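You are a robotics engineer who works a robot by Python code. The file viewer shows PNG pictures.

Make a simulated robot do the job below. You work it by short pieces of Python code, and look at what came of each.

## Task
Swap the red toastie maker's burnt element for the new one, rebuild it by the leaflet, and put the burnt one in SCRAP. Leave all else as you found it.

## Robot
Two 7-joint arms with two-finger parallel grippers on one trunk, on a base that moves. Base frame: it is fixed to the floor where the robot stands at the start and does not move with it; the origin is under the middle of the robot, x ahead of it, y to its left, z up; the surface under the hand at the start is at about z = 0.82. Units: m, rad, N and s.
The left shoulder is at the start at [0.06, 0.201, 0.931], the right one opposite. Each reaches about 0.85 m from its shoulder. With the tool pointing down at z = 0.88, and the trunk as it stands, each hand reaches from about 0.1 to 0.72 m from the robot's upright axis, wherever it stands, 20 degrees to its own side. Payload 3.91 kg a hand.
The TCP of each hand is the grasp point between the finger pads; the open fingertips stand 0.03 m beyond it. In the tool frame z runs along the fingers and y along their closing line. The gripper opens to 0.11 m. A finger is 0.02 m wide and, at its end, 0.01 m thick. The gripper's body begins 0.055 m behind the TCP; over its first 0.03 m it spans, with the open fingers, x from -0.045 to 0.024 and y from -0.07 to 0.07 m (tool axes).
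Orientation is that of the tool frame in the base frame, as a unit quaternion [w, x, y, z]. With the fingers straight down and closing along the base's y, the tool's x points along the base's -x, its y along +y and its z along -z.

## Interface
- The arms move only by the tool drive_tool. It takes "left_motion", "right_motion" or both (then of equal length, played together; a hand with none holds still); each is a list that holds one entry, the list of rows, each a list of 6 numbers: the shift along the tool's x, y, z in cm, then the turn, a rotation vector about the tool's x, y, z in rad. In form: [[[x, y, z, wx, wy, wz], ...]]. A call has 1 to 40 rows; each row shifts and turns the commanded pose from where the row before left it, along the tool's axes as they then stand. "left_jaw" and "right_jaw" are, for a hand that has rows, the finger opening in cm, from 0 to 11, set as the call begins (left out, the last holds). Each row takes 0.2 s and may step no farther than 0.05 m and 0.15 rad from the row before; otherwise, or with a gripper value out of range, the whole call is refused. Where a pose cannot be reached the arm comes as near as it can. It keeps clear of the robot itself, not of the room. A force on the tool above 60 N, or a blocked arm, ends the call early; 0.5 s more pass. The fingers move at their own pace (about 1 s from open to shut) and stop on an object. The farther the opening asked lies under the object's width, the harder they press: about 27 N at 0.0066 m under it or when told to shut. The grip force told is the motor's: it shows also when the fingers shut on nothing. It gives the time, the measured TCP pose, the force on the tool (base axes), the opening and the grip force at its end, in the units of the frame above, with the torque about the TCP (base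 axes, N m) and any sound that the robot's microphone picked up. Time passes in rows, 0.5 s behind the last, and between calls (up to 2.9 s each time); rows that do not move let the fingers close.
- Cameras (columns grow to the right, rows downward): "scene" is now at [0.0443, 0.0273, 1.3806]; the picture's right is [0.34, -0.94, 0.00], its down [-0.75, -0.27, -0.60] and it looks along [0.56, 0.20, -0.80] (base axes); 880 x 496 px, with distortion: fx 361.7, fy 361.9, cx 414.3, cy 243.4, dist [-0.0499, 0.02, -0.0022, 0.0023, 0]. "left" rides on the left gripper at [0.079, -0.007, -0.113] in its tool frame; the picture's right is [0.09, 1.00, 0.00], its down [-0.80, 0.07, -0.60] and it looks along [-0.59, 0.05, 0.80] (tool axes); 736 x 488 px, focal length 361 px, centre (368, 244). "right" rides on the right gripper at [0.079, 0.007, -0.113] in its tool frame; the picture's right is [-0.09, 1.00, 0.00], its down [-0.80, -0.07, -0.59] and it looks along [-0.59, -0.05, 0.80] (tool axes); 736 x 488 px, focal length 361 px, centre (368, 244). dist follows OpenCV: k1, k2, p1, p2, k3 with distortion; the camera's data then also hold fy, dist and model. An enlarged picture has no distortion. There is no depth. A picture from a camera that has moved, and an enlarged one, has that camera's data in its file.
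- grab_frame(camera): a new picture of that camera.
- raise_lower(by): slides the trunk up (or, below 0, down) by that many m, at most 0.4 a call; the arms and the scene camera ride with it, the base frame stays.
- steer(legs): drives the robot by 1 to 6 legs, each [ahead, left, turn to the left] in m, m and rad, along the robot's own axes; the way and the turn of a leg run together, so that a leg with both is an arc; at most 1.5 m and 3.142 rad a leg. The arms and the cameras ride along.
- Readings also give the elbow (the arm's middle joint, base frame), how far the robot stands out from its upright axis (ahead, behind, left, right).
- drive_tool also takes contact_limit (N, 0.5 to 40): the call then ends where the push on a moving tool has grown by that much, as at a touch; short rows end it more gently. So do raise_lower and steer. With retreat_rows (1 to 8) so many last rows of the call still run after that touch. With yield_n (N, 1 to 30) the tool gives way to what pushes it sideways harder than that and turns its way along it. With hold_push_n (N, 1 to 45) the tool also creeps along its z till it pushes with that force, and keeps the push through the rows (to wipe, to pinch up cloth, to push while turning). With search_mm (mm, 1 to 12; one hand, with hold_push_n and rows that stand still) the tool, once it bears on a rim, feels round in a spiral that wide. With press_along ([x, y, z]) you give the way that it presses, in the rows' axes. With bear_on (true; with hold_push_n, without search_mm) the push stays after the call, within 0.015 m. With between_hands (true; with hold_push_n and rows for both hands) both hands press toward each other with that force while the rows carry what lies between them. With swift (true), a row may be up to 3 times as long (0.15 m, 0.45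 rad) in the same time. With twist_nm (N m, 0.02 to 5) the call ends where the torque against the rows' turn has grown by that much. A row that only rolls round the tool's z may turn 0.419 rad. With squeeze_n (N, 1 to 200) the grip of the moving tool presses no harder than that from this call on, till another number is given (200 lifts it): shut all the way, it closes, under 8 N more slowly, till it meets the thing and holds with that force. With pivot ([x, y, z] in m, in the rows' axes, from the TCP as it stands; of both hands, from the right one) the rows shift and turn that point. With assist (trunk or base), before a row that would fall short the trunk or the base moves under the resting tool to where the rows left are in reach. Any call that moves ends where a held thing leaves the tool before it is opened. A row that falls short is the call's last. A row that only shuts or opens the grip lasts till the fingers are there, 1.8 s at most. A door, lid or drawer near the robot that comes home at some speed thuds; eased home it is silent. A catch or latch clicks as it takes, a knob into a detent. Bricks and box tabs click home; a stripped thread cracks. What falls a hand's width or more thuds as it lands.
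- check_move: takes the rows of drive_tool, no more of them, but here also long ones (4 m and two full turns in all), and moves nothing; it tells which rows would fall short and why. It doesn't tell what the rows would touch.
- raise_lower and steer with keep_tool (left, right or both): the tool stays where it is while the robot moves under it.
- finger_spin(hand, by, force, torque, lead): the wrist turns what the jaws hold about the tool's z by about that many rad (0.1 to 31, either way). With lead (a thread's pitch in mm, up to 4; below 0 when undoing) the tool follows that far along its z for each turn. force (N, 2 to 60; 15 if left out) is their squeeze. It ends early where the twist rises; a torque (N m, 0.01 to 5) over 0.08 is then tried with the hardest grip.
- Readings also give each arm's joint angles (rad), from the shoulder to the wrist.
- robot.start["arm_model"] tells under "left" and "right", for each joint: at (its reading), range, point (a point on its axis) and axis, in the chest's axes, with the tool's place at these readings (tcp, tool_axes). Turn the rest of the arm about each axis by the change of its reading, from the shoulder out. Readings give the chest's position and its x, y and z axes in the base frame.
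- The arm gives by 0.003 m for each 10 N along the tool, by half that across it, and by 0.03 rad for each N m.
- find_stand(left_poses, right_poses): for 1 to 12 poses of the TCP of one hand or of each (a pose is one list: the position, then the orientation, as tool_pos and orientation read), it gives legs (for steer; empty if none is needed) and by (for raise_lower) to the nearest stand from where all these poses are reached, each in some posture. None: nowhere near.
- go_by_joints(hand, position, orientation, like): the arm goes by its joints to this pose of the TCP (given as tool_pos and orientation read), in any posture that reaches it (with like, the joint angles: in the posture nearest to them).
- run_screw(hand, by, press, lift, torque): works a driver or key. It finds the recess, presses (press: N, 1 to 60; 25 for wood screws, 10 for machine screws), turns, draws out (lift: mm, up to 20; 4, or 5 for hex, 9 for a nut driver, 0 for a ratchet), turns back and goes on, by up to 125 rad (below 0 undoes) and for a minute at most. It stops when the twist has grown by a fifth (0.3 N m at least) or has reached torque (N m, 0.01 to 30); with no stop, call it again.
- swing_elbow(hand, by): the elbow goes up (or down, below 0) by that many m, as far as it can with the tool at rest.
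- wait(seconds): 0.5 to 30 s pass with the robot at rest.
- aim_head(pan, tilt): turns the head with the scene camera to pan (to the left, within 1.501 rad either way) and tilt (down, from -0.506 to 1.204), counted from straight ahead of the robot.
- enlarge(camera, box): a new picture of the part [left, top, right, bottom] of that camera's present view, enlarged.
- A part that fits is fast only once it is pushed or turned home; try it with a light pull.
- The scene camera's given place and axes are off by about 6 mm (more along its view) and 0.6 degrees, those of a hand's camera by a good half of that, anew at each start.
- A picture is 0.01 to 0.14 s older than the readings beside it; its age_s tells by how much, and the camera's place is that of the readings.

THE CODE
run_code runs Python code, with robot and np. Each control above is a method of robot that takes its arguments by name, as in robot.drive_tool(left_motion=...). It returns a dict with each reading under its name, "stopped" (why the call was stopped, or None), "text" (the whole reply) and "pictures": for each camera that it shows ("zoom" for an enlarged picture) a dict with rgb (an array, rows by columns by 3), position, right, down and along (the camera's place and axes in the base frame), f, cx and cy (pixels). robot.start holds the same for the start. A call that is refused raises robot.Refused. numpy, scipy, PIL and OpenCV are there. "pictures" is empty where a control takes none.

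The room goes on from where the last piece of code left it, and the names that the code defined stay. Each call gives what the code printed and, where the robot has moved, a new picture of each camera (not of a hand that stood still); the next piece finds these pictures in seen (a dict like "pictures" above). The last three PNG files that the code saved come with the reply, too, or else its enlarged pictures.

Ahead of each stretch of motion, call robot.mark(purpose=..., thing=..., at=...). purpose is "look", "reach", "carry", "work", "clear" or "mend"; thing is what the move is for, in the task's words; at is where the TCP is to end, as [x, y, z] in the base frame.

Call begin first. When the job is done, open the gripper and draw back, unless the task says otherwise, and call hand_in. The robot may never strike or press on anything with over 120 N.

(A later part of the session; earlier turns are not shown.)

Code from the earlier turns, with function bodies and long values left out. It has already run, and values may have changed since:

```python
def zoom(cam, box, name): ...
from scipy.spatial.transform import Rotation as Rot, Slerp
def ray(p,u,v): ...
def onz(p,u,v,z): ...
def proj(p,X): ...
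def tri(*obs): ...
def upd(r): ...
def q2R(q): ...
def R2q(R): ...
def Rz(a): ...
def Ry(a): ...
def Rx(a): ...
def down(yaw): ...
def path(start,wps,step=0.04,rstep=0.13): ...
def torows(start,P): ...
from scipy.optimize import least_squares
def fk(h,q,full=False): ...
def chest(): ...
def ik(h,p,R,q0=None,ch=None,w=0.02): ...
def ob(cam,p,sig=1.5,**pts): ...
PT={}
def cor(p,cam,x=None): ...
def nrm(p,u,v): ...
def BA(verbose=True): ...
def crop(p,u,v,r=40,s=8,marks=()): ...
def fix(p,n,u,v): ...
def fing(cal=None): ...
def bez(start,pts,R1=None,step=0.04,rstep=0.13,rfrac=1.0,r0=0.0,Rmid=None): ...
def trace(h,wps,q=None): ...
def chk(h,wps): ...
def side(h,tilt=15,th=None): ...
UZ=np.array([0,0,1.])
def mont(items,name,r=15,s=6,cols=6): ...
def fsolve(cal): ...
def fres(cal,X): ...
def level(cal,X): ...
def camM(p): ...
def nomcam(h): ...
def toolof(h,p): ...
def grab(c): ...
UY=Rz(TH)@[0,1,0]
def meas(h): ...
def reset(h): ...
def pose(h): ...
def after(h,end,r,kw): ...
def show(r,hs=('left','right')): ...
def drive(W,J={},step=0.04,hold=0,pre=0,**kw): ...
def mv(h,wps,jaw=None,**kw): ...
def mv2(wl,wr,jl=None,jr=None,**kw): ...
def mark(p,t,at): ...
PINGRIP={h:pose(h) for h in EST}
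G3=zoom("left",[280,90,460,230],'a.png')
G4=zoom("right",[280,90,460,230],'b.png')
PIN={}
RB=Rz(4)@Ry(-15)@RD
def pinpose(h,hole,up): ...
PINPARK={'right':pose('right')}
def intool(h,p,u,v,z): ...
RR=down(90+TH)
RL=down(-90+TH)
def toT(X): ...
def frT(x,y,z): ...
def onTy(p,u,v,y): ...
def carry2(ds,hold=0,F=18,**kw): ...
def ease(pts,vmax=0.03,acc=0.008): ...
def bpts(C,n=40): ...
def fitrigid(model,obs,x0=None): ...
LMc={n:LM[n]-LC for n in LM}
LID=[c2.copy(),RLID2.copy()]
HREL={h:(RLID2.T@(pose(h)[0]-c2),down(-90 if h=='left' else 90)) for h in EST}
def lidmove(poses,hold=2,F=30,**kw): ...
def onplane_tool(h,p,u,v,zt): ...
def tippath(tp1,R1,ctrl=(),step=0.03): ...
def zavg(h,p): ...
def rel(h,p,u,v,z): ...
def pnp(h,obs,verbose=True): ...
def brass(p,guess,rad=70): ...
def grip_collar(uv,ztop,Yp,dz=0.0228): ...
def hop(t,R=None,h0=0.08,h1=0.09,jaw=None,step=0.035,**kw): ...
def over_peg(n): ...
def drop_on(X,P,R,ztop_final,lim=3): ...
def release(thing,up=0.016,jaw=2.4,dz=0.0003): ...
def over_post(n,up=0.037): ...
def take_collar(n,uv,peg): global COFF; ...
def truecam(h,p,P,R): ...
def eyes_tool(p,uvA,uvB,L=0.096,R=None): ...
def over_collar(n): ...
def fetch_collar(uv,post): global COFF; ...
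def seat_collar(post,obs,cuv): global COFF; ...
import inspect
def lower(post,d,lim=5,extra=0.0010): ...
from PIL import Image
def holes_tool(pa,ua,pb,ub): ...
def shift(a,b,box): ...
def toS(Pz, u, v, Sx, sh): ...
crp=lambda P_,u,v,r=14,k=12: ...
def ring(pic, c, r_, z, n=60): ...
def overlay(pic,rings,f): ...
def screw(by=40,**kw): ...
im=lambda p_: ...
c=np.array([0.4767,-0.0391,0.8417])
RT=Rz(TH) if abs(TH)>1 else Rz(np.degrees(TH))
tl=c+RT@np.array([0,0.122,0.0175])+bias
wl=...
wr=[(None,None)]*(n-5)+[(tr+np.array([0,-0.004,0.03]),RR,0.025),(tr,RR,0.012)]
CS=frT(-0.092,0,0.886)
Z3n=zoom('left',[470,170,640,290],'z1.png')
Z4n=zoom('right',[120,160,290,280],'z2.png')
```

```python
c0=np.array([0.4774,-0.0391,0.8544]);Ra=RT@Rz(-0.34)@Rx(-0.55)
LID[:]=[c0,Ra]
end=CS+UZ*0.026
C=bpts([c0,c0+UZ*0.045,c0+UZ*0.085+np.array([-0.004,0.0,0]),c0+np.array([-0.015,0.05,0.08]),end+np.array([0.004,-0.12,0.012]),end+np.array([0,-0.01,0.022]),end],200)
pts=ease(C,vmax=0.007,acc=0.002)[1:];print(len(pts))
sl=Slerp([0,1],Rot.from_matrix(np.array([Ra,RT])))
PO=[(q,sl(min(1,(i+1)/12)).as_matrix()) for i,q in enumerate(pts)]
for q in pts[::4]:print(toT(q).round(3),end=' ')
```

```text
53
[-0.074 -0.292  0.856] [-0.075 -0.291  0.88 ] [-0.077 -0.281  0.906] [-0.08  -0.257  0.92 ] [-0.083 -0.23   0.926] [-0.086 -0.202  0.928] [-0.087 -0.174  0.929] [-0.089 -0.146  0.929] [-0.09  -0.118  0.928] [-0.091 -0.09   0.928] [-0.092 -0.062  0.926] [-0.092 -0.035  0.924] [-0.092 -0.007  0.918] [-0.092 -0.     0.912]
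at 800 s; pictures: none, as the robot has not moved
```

```python
r=lidmove(PO[:16],hold=0)
Z5n=zoom('left',[470,170,640,290],'z1.png');Z6n=zoom('right',[120,160,290,280],'z2.png')
s1=shift(Z3n,Z5n,(380,290,545,340));s2=shift(Z4n,Z6n,(150,290,330,340));print(s1,s2)
ok=r['stopped'] is None and max(abs(s1[0]),abs(s1[1]),abs(s2[0]),abs(s2[1]))<7
if ok:
    r=lidmove(PO[16:],hold=2)
    Z5n=zoom('left',[470,130,640,290],'z1.png');Z6n=zoom('right',[120,120,290,280],'z2.png');N1n=zoom('scene',[300,195,500,345],'z3.png')
```

```text
t 803.6 stopped: None
  left [0.4607 0.1302 0.945 ] est [0.4607 0.1302 0.945 ] z [-0.005  0.036 -0.999] y [ 0.999  0.038 -0.003] F [-1.3, 29.6, -3.0] M [0.26, -0.04, -0.35] gap 0.0855 gf 0.8
  right [ 0.4703 -0.1056  0.9452] est [ 0.4703 -0.1056  0.9452] z [ 0.002 -0.012 -1.   ] y [-0.999 -0.035 -0.002] F [1.5, -30.6, -4.1] M [-0.27, 0.02, 0.18] gap 0.0857 gf 0.6
  >> stops so far: 1, the hardest at 77 N
mid in lid frame [array([-0.0014,  0.1151,  0.0199]), array([-0.0009, -0.1209,  0.0201])]
(np.float32(-2.76), np.float32(-0.99), 0.96) (np.float32(0.09), np.float32(0.77), 0.956)
t 811.6 stopped: None
  left [0.44   0.3683 0.9357] est [0.44   0.3683 0.9357] z [-0.008  0.029 -1.   ] y [ 0.999  0.044 -0.006] F [-2.3, 30.4, -3.4] M [0.27, 0.07, -0.21] gap 0.0855 gf 0.9
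  right [0.4513 0.1332 0.9343] est [0.4513 0.1332 0.9343] z [-0.001 -0.015 -1.   ] y [-0.999 -0.043  0.002] F [1.8, -29.9, -4.5] M [-0.22, -0.07, 0.17] gap 0.0857 gf 0.5
  >> left_mean force: [-1.32, 30.0, -3.25]
  >> right_mean force: [1.5, -29.5, -3.6]
  >> stops so far: 1, the hardest at 77 N
mid in lid frame [array([-0.0035,  0.1169,  0.0237]), array([-0.0013, -0.1184,  0.0223])]
at 812 s; pictures: scene, right, left, z1.png, z2.png, z3.png
```

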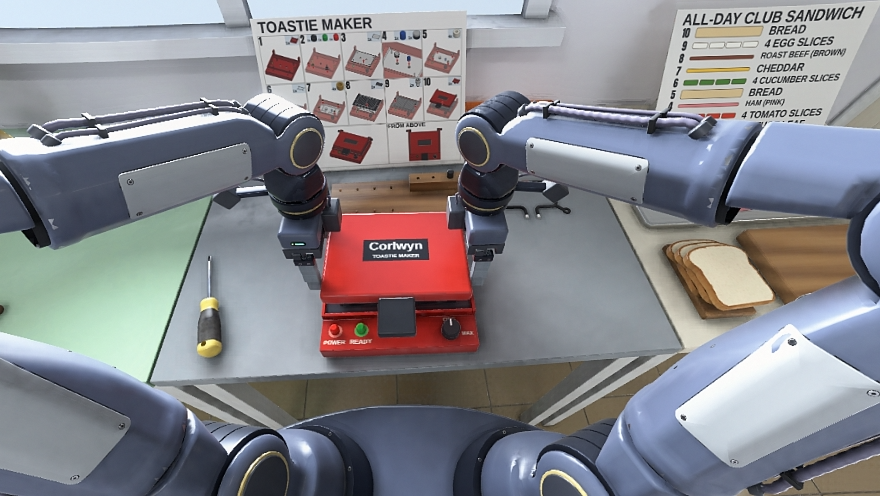

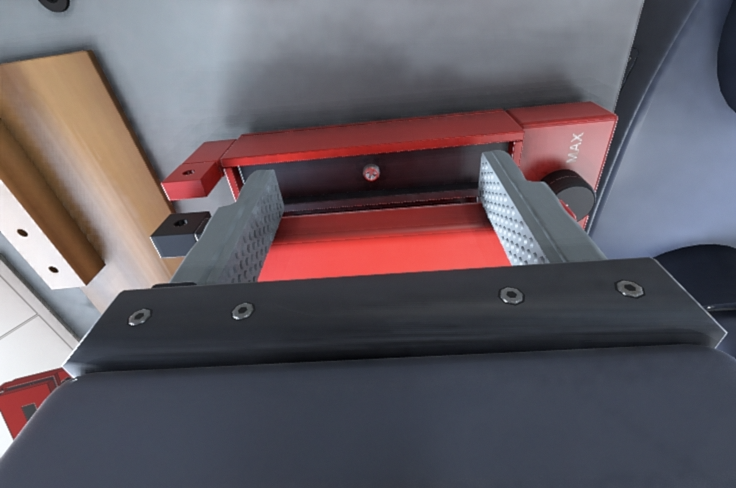

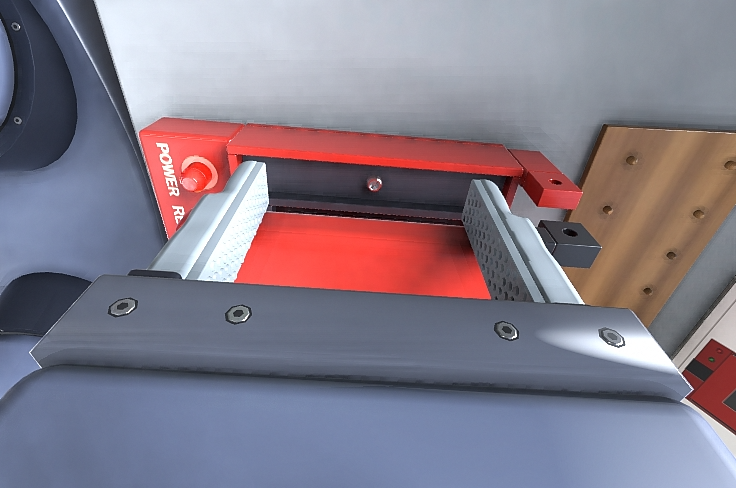

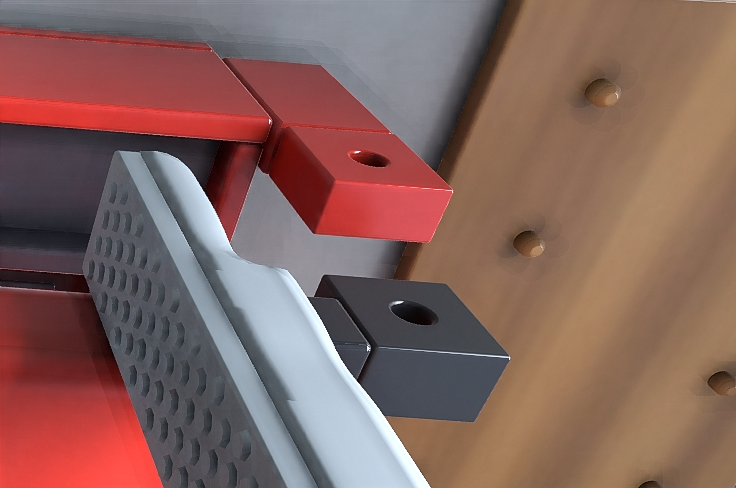

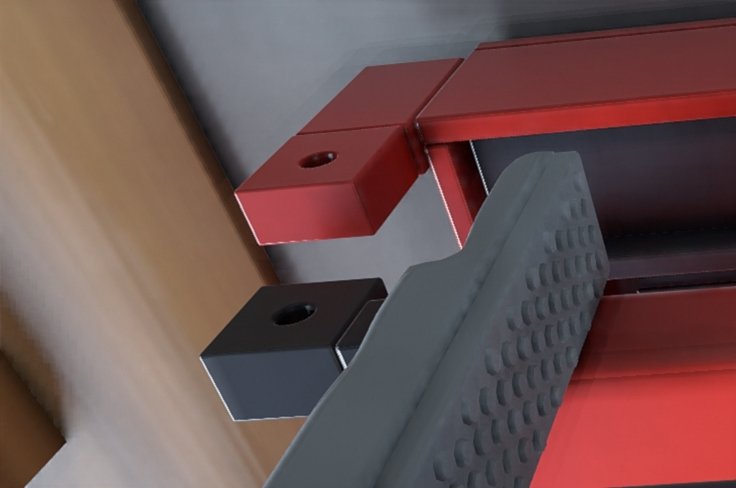

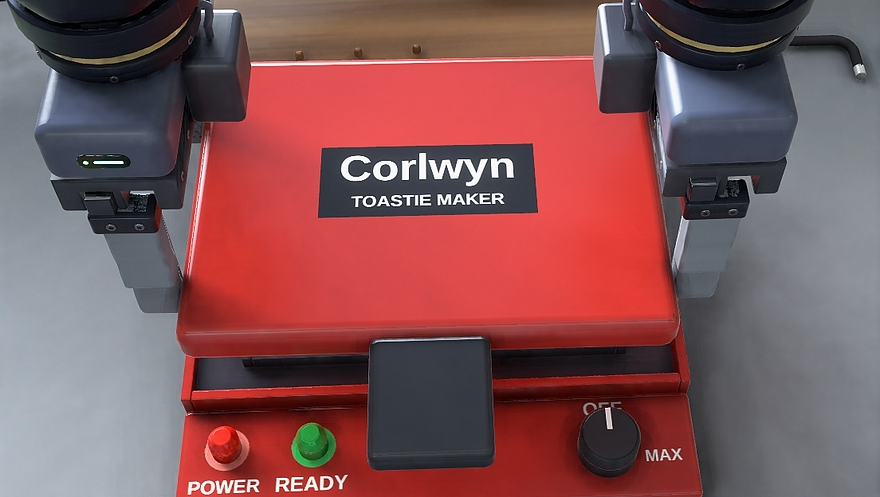

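```python
e=0.0098
RED={}
for s,n in((1,'L'),(-1,'R')):
    RED[n+'of']=frT(-e,s*0.1198,0.889);RED[n+'ob']=frT(e,s*0.1198,0.889);RED[n+'if']=frT(-e,s*0.1102,0.889);RED[n+'ib']=frT(e,s*0.1102,0.889);RED[n+'h']=frT(0,s*0.12,0.879)
    RED[n+'s']=frT(-0.0906,s*0.1026,0.864)
for k in('p1','p2','p3','p5','p6','lampR','lampG','h1','h2','h3','h4'):RED[k]=PT[k]
BLK={k:LMc[k] for k in('BL','BR','FR','FL')}
for s,n in((1,'L'),(-1,'R')):
    BLK[n+'tb']=np.array([0.092+e,s*0.1088,0.003]);BLK[n+'tf']=np.array([0.092-e,s*0.1088,0.003]);BLK[n+'bb']=np.array([0.092+e,s*0.1088,-0.0168]);BLK[n+'bf']=np.array([0.092-e,s*0.1088,-0.0168])
    BLK[n+'ib']=np.array([0.092+e,s*0.0972,0.003]);BLK[n+'h']=np.array([0.092,s*0.109,-0.007])
def lidfit(obs,c0):
    cams=sorted({o[0] for o in obs});base={h:[o for o in obs if o[0]==h][0][1] for h in cams}
    def f(x):
        R=Rot.from_rotvec(x[3:6]).as_matrix()@RT;out=[]
        for h,p,kind,n,u,v in obs:
            k=6+6*cams.index(h);q=cor(p,h);dR=Rot.from_rotvec(x[k+3:k+6]).as_matrix()
            piv=q['position'] if h=='scene' else toolof(h,p)[0]
            q['position']=piv+x[k:k+3]+dR@(q['position']-piv)
            for a in('right','down','along'):q[a]=dR@q[a]
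            X=RED[n] if kind=='r' else c0+x[:3]+R@BLK[n]
            out+=list((proj(q,X)-[u,v])/p['f']*np.linalg.norm(X-q['position'])/0.0003)
        for i,h in enumerate(cams):
            k=6+6*i
            out+=list(x[k:k+3]/(0.0005 if h=='scene' else 0.002))+list(x[k+3:k+6]/(0.001 if h=='scene' else 0.005))
        return np.array(out)
    s=least_squares(f,np.zeros(6+6*len(cams)),x_scale=0.001,loss='soft_l1',f_scale=2)
    print('res',(f(s.x)[:2*len(obs)]*0.3).round(1));print('cams',cams,(s.x[6:]*1000).round(1))
    c=c0+s.x[:3];R=Rot.from_rotvec(s.x[3:6]).as_matrix()@RT
    print('lid T',toT(c).round(4),'rot(T) deg',np.degrees(Rot.from_matrix(RT.T@R).as_rotvec()).round(2))
    for n in'LR':print(n,'hole T',toT(c+R@BLK[n+'h']).round(4))
    return c,R
oL=[('r','Lof',333,180),('r','Lob',454,190),('r','Lif',313,234),('r','Lib',429,242),('r','Lh',369,159),('r','p1',607,97),('r','p2',532,248),('b','Ltb',511,357),('b','Lib',473,421),('b','Lbb',445,283),('b','Lh',414,313),('b','Ltf',376,346),('b','Lbf',323,275)]
oR=[('r','Rob',234,191),('r','Rof',354,181),('r','Rib',259,245),('r','Rif',376,235),('r','Rh',318,160),('b','Rtb',199,357),('b','Rib',234,421),('b','Rbb',262,286),('b','Rh',294,314),('b','Rtf',333,346),('b','Rbf',381,278)]
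oS=[('b','BL',322,148),('b','BR',533,143),('b','FR',538,212),('b','FL',318,217)]
FL_=grab('left');FR_=grab('right')
obs=[('left',Z5n)+o for o in oL]+[('right',Z6n)+o for o in oR]+[('scene',N1n)+o for o in oS]+[('left',FL_,'r','Ls',374.5,184.5),('right',FR_,'r','Rs',371.5,174)]
cl,Rl=lidfit(obs,LID[0])
```

```text
res [ 0.3  0.  -0.   0.1  0.  -0.2 -0.   0.1 -0.1 -0.3  0.2  0.1 -0.1  0.1 -0.   0.2  0.2  0.  -0.1 -0.1 -0.3 -0.2  0.   0.3 -0.1 -0.4  0.   0.1  0.
 -0.   0.1 -0.   0.  -0.1  0.2 -0.4 -0.   0.1 -0.1  0.1 -0.1  0.1  0.1 -0.1 -0.3  0.1  0.2 -0.2  0.3 -0.3  0.   0.3 -0.2  0.3 -0.1 -0.3  0.1  0.2
 -0.1  0.3]
cams ['left', 'right', 'scene'] [-0.2  1.5 -0.6 -1.2 -2.1 -1.3 -1.2  0.9 -1.4  2.1  8.  -7.6 -0.1 -0.  -0.2  0.3  0.4 -0.7]
lid T [-0.0954  0.001   0.9173] rot(T) deg [ 0.85  0.23 -0.04]
L hole T [-0.0033  0.11    0.9115]
R hole T [-0.0035 -0.108   0.9083]
at 812 s; pictures: none, as the robot has not moved
```

```python
LID[:]=[cl,Rl]
def lidto(c1,R1,n,**kw):
    c0,R0=LID;sl=Slerp([0,1],Rot.from_matrix(np.array([R0,R1])))
    return lidmove([(c0+(c1-c0)*(i+1)/n,sl((i+1)/n).as_matrix()) for i in range(n)],**kw)
r=lidto(CS+UZ*0.0235,RT,4,hold=2)
Z5n=zoom('left',[470,130,640,290],'z1.png');Z6n=zoom('right',[120,120,290,280],'z2.png');N1n=zoom('scene',[300,195,500,345],'z3.png')
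FL_=grab('left');FR_=grab('right')
```

```text
t 813.0 stopped: None
  left [0.4429 0.3683 0.9256] est [0.4429 0.3683 0.9256] z [-0.003  0.017 -1.   ] y [ 0.999  0.046 -0.003] F [-1.3, 29.1, -3.5] M [0.23, 0.09, -0.24] gap 0.0855 gf 0.9
  right [0.4542 0.1318 0.9278] est [0.4542 0.1318 0.9278] z [ 0.004 -0.028 -1.   ] y [-0.999 -0.043 -0.002] F [0.7, -29.1, -3.5] M [-0.24, -0.12, 0.24] gap 0.0857 gf 0.6
  >> left_mean force: [-1.37, 29.9, -4.06]
  >> right_mean force: [1.35, -29.71, -3.47]
  >> stops so far: 1, the hardest at 77 N
mid in lid frame [array([-0.0005,  0.1168,  0.0161]), array([ 0.0016, -0.1199,  0.0183])]
at 813 s; pictures: scene, right, left, z1.png, z2.png, z3.png
```

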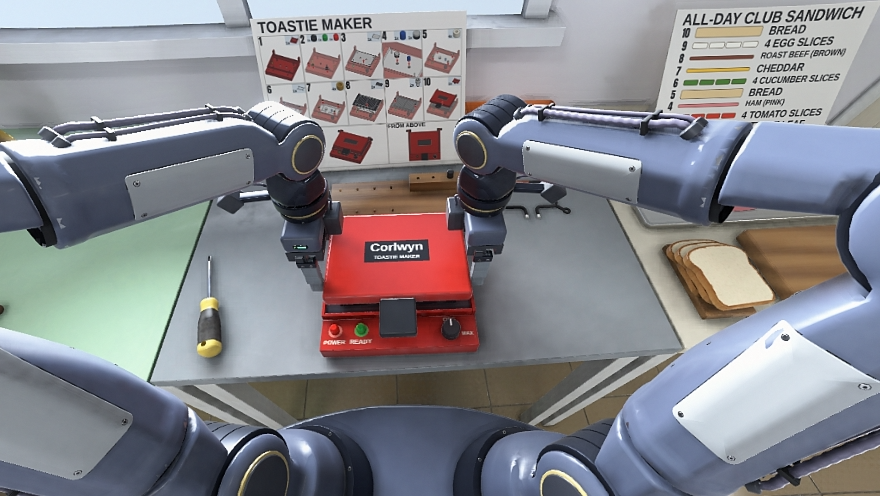

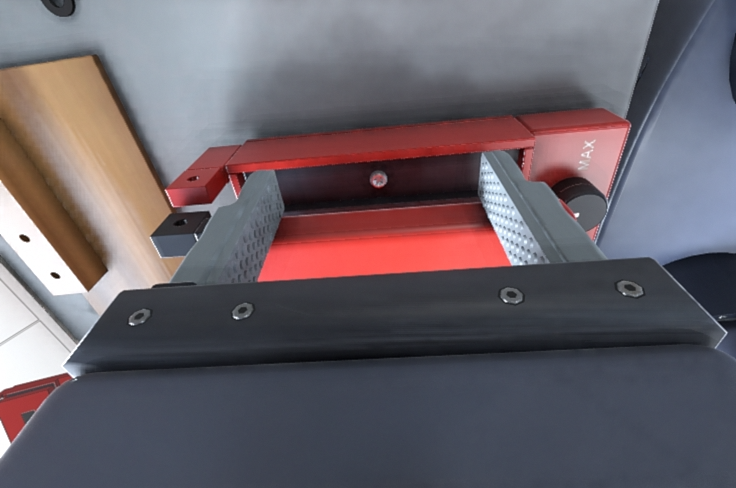

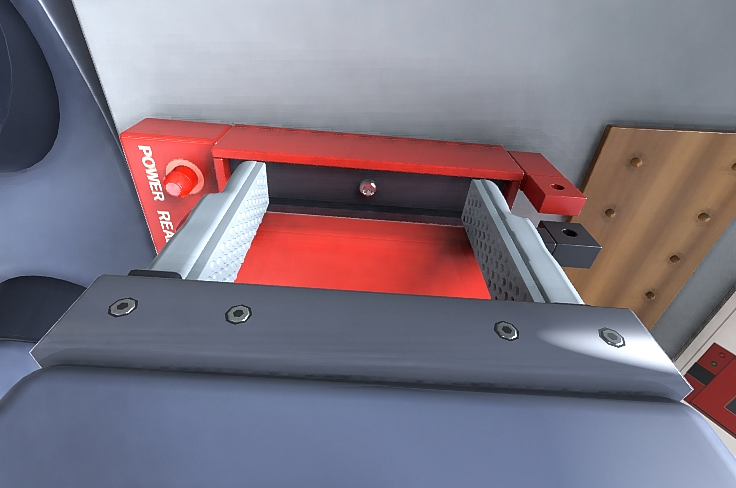

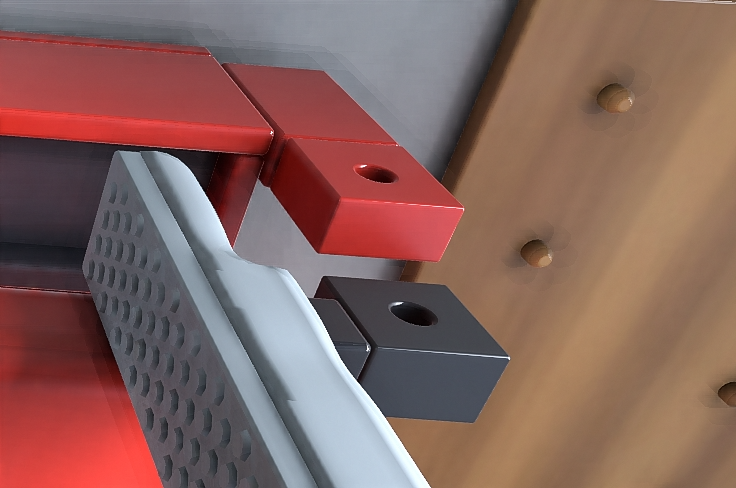

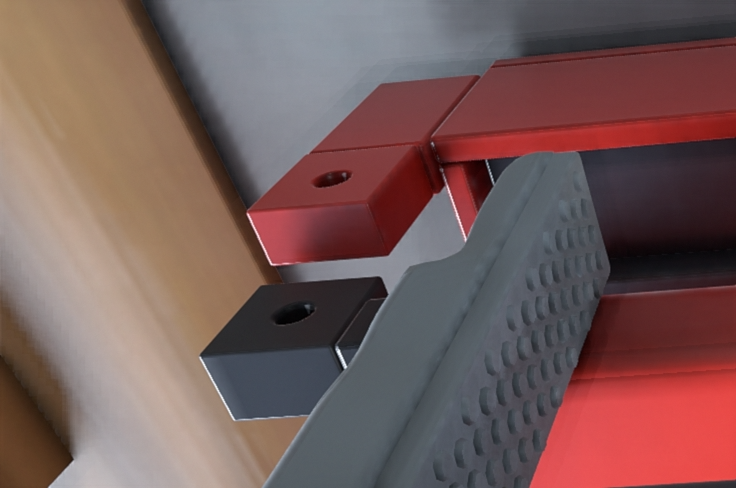

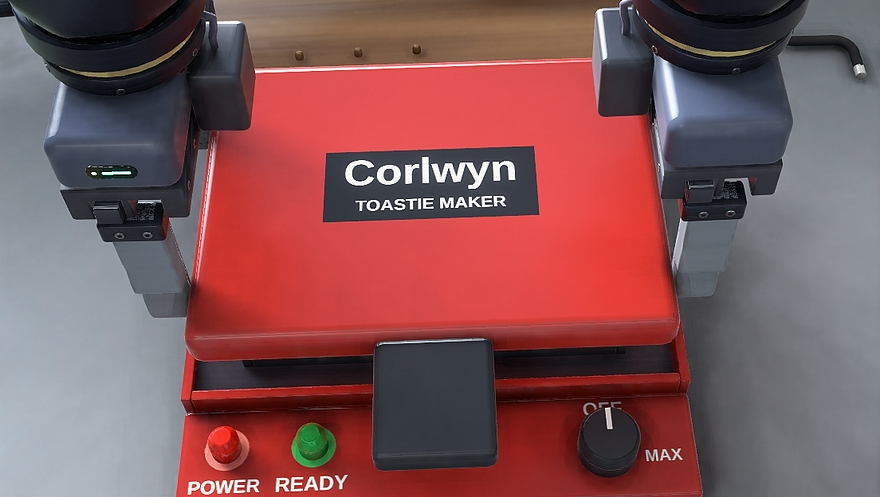

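```python
oL=[('r','Lof',341,199),('r','Lob',465,209),('r','Lif',319,253),('r','Lib',440,261),('r','Lh',376,174),('r','p1',620,102),('r','p2',541,257),('b','Ltb',511,358),('b','Lib',473,422),('b','Lbb',445,285),('b','Lh',414,314),('b','Ltf',376,347),('b','Lbf',323,276)]
oR=[('r','Rob',246,212),('r','Rof',367,202),('r','Rib',271,265),('r','Rif',389,255),('r','Rh',332,179),('b','Rtb',199,356),('b','Rib',234,420),('b','Rbb',262,285),('b','Rh',294,313),('b','Rtf',333,345),('b','Rbf',381,277)]
oS=[('b','BL',326,153),('b','BR',534,146),('b','FR',539,215),('b','FL',323,222)]
obs=[('left',Z5n)+o for o in oL]+[('right',Z6n)+o for o in oR]+[('scene',N1n)+o for o in oS]+[('left',FL_,'r','Ls',368,189),('right',FR_,'r','Rs',378.5,181)]
cl,Rl=lidfit(obs,LID[0])
```

```text
res [ 0.  -0.1  0.2 -0.1 -0.2 -0.1 -0.2  0.2  0.  -0.3  0.3  0.1 -0.3  0.1  0.   0.2  0.3  0.1 -0.  -0.2 -0.3 -0.1  0.   0.3 -0.1 -0.3  0.  -0.1  0.1
 -0.1  0.   0.1  0.1  0.1  0.1 -0.3  0.   0.1 -0.   0.1 -0.1  0.1  0.  -0.1 -0.2  0.2  0.1 -0.3  0.4 -0.1  0.1  0.3 -0.1  0.2 -0.3 -0.3  0.3  0.2
 -0.1  0.3]
cams ['left', 'right', 'scene'] [ 0.6  0.8 -0.9 -2.2 -6.1 -2.5 -1.5  1.5 -0.1  1.5  3.8 -6.2 -0.2 -0.1 -0.2  0.1  0.7 -0.7]
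lid T [-0.0922 -0.0003  0.9093] rot(T) deg [-0.22 -0.35  0.02]
L hole T [-0.0001  0.1087  0.9024]
R hole T [-0.0001 -0.1093  0.9032]
at 813 s; pictures: none, as the robot has not moved
```

```python
LID[:]=[cl,Rl]
r=lidto(CS+UZ*0.0165,RT,3,hold=2)
fz=r['left_ft_force'][2]+r['right_ft_force'][2];print(fz)
if fz<-4.5:
    r=lidto(CS+UZ*0.002,RT,5,hold=2)
Z5n=zoom('left',[470,130,640,290],'z1.png');Z6n=zoom('right',[120,120,290,280],'z2.png');N1n=zoom('scene',[300,195,500,345],'z3.png')
FL_=grab('left');FR_=grab('right')
```

```text
t 814.2 stopped: None
  left [0.444  0.3682 0.9201] est [0.444  0.3682 0.9201] z [-0.008  0.02  -1.   ] y [ 0.999  0.043 -0.008] F [-2.0, 30.3, -4.0] M [0.26, -0.03, -0.27] gap 0.0855 gf 0.3
  right [0.4547 0.1327 0.92  ] est [0.4547 0.1327 0.92  ] z [-0.001 -0.024 -1.   ] y [-0.999 -0.041  0.002] F [2.0, -30.2, -3.7] M [-0.25, -0.05, 0.17] gap 0.0857 gf 0.6
  >> left_mean force: [-2.09, 29.8, -3.64]
  >> right_mean force: [2.16, -29.92, -3.75]
  >> stops so far: 1, the hardest at 77 N
mid in lid frame [array([0.0006, 0.1167, 0.0176]), array([ 0.0021, -0.1191,  0.0175])]
-7.7
t 815.8 stopped: None
  left [0.444  0.368  0.9041] est [0.444  0.368  0.9041] z [-0.009  0.02  -1.   ] y [ 0.999  0.043 -0.008] F [-2.2, 30.1, -3.9] M [0.26, -0.03, -0.25] gap 0.0855 gf 0.6
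  right [0.4534 0.1329 0.9069] est [0.4534 0.1329 0.9069] z [-0.003 -0.023 -1.   ] y [-0.999 -0.04   0.004] F [2.3, -29.6, -3.8] M [-0.24, 0.01, 0.14] gap 0.0857 gf 0.1
  >> left_mean force: [-1.6, 30.76, -3.49]
  >> right_mean force: [2.07, -29.86, -3.21]
  >> stops so far: 1, the hardest at 77 N
mid in lid frame [array([0.0006, 0.1165, 0.0161]), array([ 0.0008, -0.1188,  0.0189])]
at 816 s; pictures: scene, right, left, z1.png, z2.png, z3.png
```

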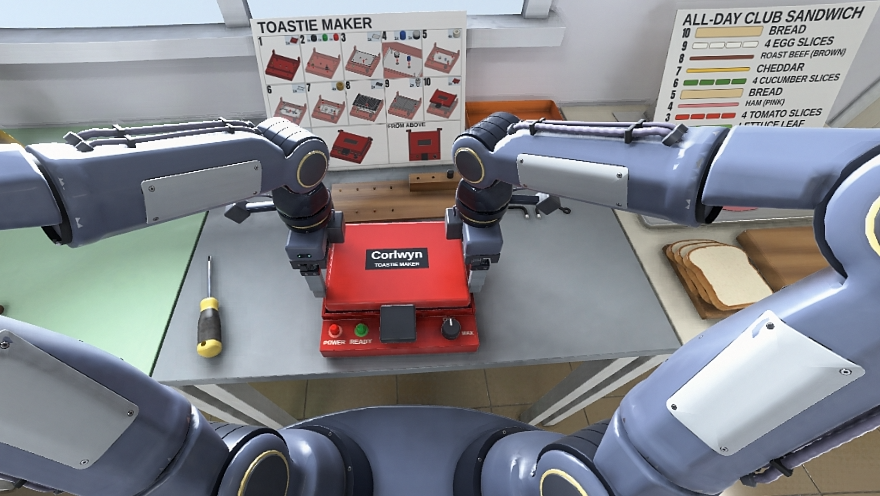

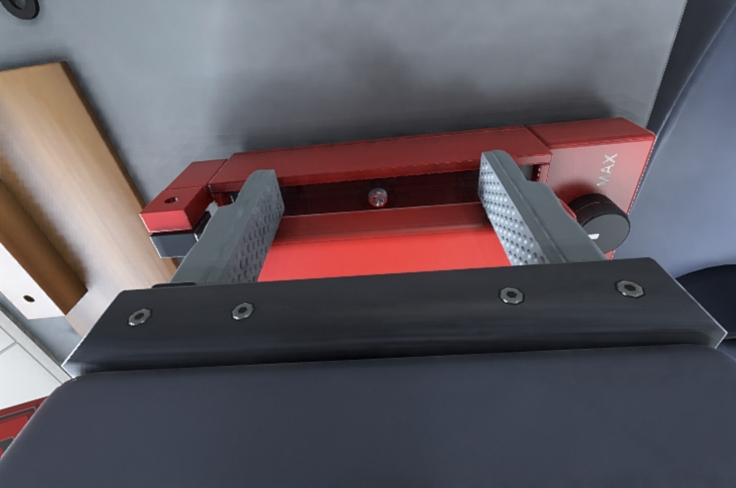

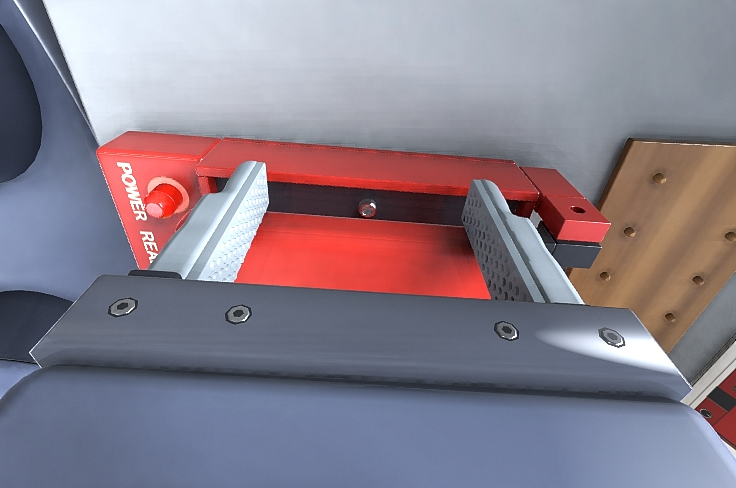

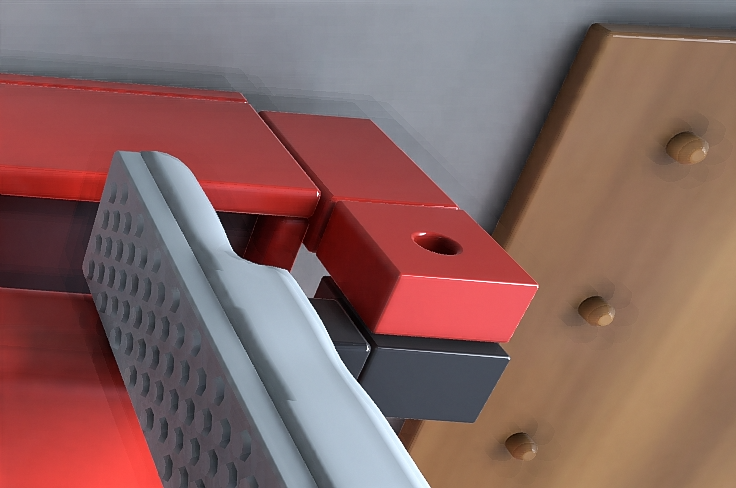

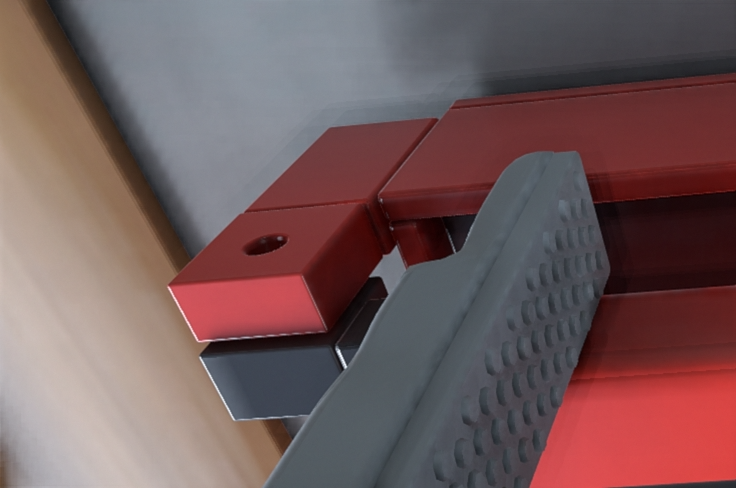

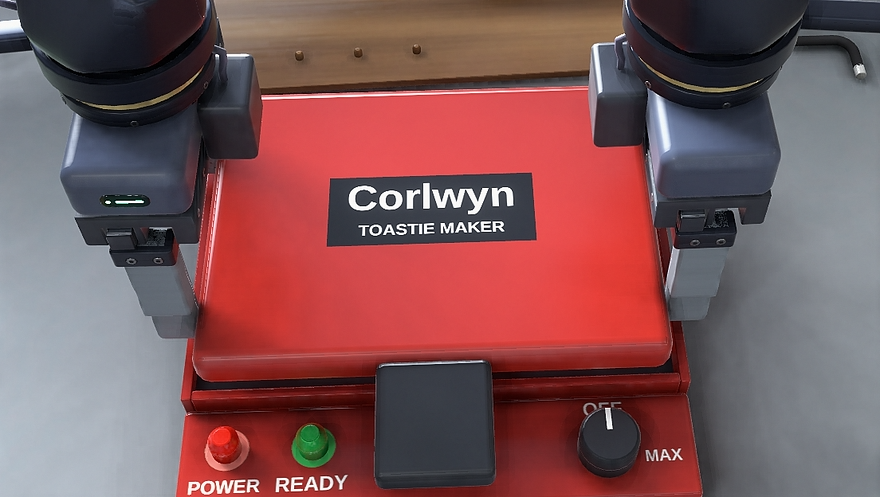

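```python
oL=[('r','Lof',402,275),('r','Lob',540,286),('r','Lif',374,333),('r','Lib',508,343),('r','Lh',437,243),('r','p1',692,152),('r','p2',600,315),('r','p3',525,450),('b','Ltb',511,358),('b','Lib',473,422),('b','Ltf',376,347),('b','Lbf',324,276)]
oR=[('r','Rob',167,286),('r','Rof',302,274),('r','Rib',197,343),('r','Rif',328,332),('r','Rh',265,244),('b','Rtb',199,356),('b','Rib',234,420),('b','Rtf',333,345),('b','Rbf',380,277)]
oS=[('b','BL',330,178),('b','BR',532,173),('b','FR',537,240),('b','FL',327,246)]
obs=[('left',Z5n)+o for o in oL]+[('right',Z6n)+o for o in oR]+[('scene',N1n)+o for o in oS]+[('left',FL_,'r','Ls',368,209),('right',FR_,'r','Rs',378,198)]
cl,Rl=lidfit(obs,LID[0])
```

```text
res [-0.2 -0.1  0.  -0.1 -0.1 -0.1 -0.  -0.1  0.  -0.2  0.5  0.1  0.1  0.  -0.7  0.2  0.   0.1  0.3 -0.  -0.   0.3 -0.4 -0.5 -0.2 -0.   0.  -0.1  0.1
  0.   0.2 -0.1  0.1 -0.1  0.   0.1  0.   0.1 -0.4  0.   0.1 -0.3  0.4  0.1  0.1  0.1 -0.3  0.2 -0.2 -0.3  0.3  0.5 -0.1  0.6]
cams ['left', 'right', 'scene'] [ -1.2   2.    0.2  -3.3  -4.1  -3.6  -0.6   0.5  -1.1   1.9   6.  -11.1  -0.2   0.   -0.2   0.1   0.7  -0.4]
lid T [-0.0921  0.0002  0.8879] rot(T) deg [0.33 0.11 0.06]
L hole T [-0.0003  0.1093  0.8814]
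R hole T [-0.     -0.1087  0.8801]
at 816 s; pictures: none, as the robot has not moved
```

```python
LID[:]=[cl,Rl]
r=lidto(CS-UZ*0.001,RT,3,hold=3)
Z5n=zoom('left',[470,130,640,290],'z1.png');Z6n=zoom('right',[120,120,290,280],'z2.png')
```

```text
t 817.2 stopped: None
  left [0.4443 0.3678 0.9029] est [0.4443 0.3678 0.9029] z [-0.007  0.012 -1.   ] y [ 0.999  0.042 -0.007] F [-1.9, 29.1, -0.9] M [0.23, 0.01, -0.22] gap 0.0855 gf 0.3
  right [0.4546 0.132  0.9036] est [0.4546 0.132  0.9036] z [-0.002 -0.029 -1.   ] y [-0.999 -0.038  0.003] F [1.0, -29.5, -2.9] M [-0.22, -0.23, 0.18] gap 0.0857 gf 0.0
  >> left_mean force: [-1.96, 29.8, -0.31]
  >> right_mean force: [1.42, -29.98, -2.94]
  >> stops so far: 1, the hardest at 77 N
mid in lid frame [array([0.0008, 0.1163, 0.0179]), array([ 0.002 , -0.1197,  0.0186])]
at 817 s; pictures: scene, z1.png, z2.png
```

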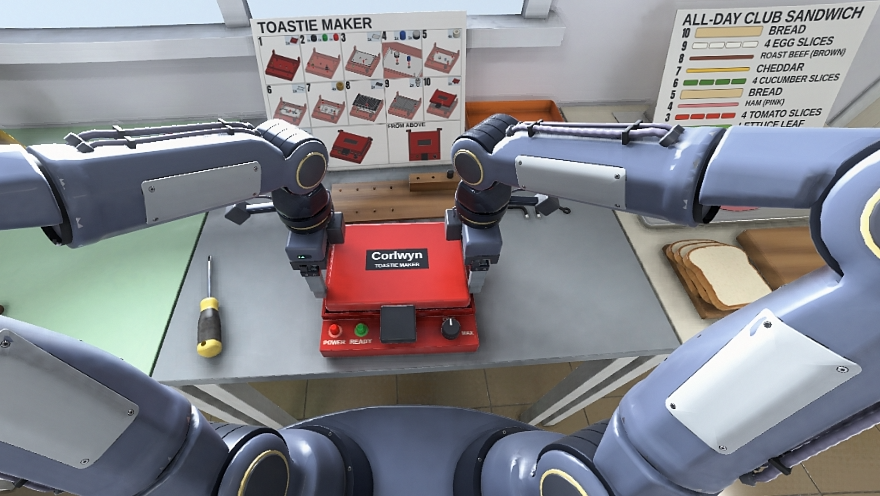

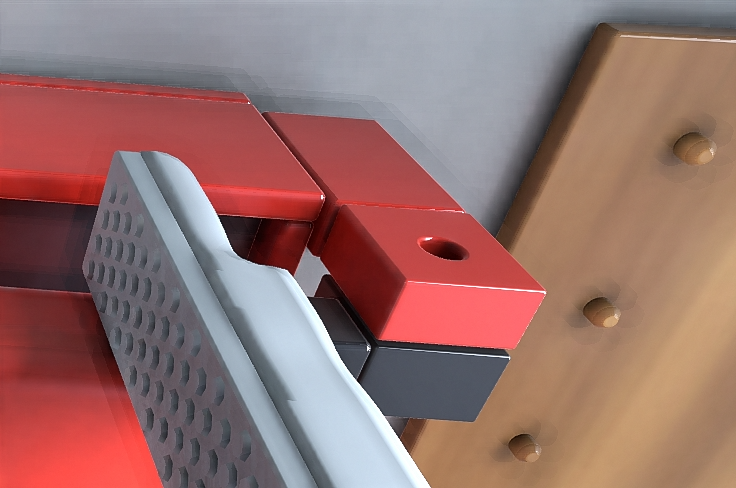

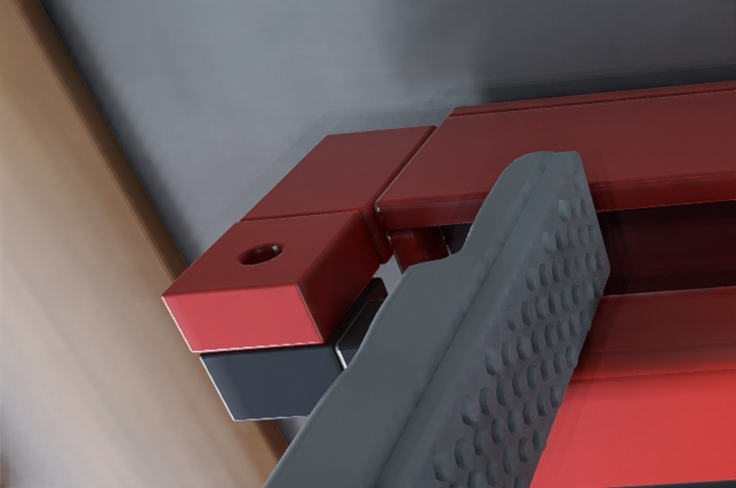

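```python
pl,_=pose('left');pr,_=pose('right');mark('clear','lid',pl+UY*0.012+UZ*0.03)
r=mv2([(pl+UY*0.012-UZ*0.0005,RL,0.004),(pl+UY*0.020,RL,0.008),(pl+UY*0.026+UZ*0.02,RL,0.012)],[(pr-UY*0.012-UZ*0.0005,RR,0.004),(pr-UY*0.020,RR,0.008),(pr-UY*0.026+UZ*0.02,RR,0.012)])
Z5n=zoom('left',[470,150,640,290],'z1.png');Z6n=zoom('right',[120,140,290,280],'z2.png');N1n=zoom('scene',[300,195,500,345],'z3.png')
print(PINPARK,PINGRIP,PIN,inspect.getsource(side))
```

```text
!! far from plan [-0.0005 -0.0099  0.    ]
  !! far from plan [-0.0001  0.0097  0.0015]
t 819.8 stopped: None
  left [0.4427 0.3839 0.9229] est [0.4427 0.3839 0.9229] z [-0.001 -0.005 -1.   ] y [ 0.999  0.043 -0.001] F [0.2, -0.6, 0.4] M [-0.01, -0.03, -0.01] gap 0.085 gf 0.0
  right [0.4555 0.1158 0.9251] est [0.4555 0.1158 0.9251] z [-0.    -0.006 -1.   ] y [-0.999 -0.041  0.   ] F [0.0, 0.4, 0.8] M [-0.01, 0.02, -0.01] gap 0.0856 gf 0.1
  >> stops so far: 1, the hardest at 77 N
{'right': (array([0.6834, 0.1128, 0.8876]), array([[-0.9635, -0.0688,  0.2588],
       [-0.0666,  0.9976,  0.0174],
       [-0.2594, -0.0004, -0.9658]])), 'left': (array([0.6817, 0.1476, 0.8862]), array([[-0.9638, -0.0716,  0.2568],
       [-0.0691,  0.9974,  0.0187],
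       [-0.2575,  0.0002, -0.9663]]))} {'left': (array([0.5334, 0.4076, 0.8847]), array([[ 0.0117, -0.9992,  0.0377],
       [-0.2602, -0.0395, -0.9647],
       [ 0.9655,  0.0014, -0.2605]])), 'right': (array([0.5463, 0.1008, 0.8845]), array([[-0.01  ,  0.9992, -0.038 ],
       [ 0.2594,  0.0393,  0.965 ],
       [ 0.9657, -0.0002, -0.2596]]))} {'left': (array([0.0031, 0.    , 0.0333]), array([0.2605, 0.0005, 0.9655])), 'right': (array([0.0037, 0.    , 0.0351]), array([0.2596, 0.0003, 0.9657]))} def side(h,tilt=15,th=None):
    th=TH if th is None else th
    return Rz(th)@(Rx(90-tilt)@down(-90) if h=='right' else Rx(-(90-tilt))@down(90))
at 820 s; pictures: scene, right, left, z1.png, z2.png, z3.png
```

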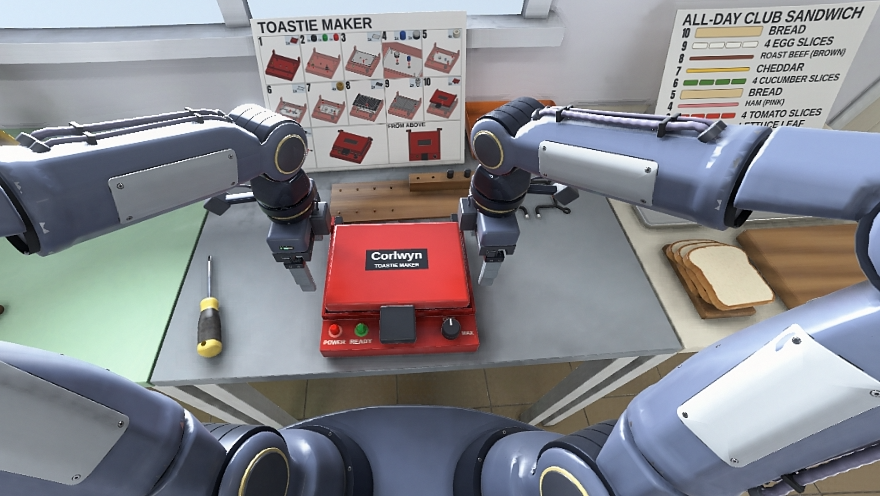

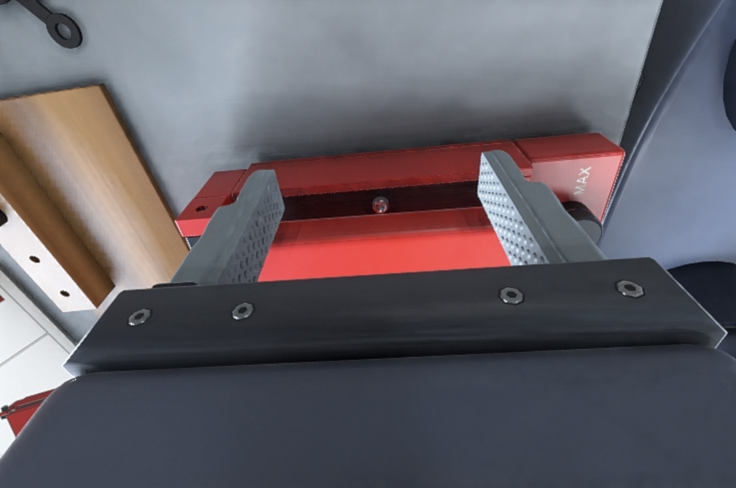

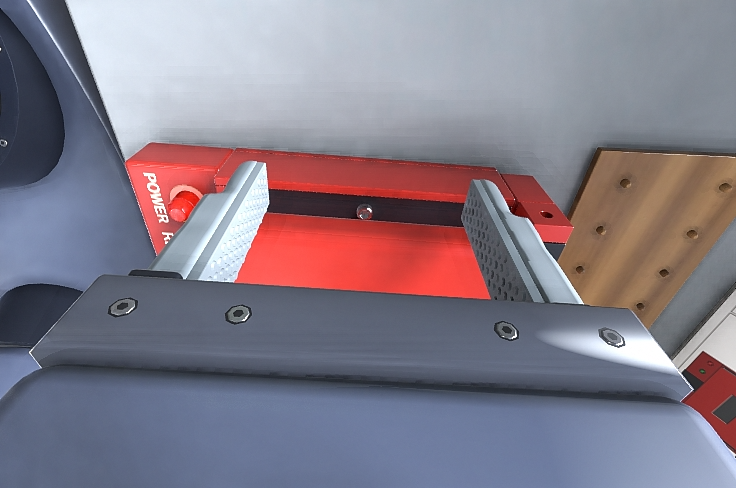

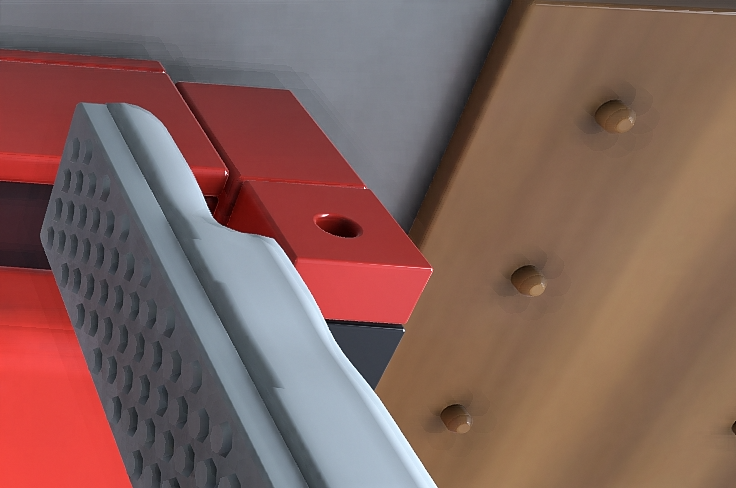

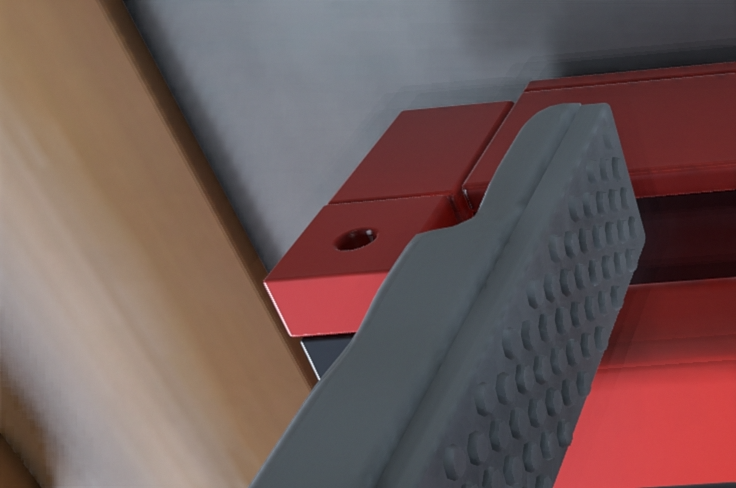

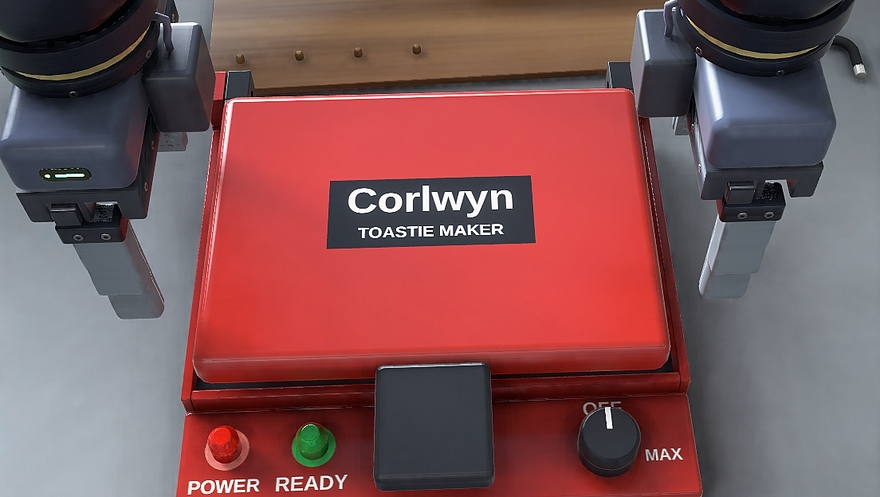

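```python
pr,Rr=pose('right');t=PINPARK['right'][0]+UZ*0.022;mark('reach','hinge pin',PINPARK['right'][0])
w=bez((pr,Rr),[pr+np.array([0.0,-0.02,0.08]),t+np.array([-0.03,0,0.09]),t],RB,step=0.03,r0=0.12,rfrac=0.9)
for a,b,_ in w:print(a.round(3),end=' ')
chk('right',w)
r=mv('right',w,jaw=2.6)
GB=[280,90,460,230]
H1n=zoom('right',GB,'z1.png');H2n=zoom('right',[380,90,560,230],'z2.png')
Image.fromarray(np.hstack([G3['rgb'],G4['rgb']])).save('z3.png')
```

```text
[0.459 0.112 0.942] [0.469 0.109 0.956] [0.483 0.107 0.967] [0.499 0.106 0.974] [0.516 0.106 0.978] [0.534 0.106 0.981] [0.551 0.107 0.981] [0.569 0.107 0.98 ] [0.586 0.108 0.978] [0.604 0.109 0.974] [0.62  0.11  0.968] [0.637 0.11  0.961] [0.652 0.111 0.951] [0.665 0.112 0.94 ] [0.676 0.113 0.926] [0.683 0.113 0.91 ] right 16 every row is in reach
t 823.5 stopped: None
  right [0.6827 0.1138 0.9094] est [0.683  0.1133 0.9095] z [ 0.257  0.016 -0.966] y [-0.077  0.997 -0.004] F [0.9, 0.4, 0.3] M [0.0, 0.01, 0.01] gap 0.0265 gf 0.1
  >> stops so far: 1, the hardest at 77 N
at 823 s; pictures: scene, right, z1.png, z2.png, z3.png
```

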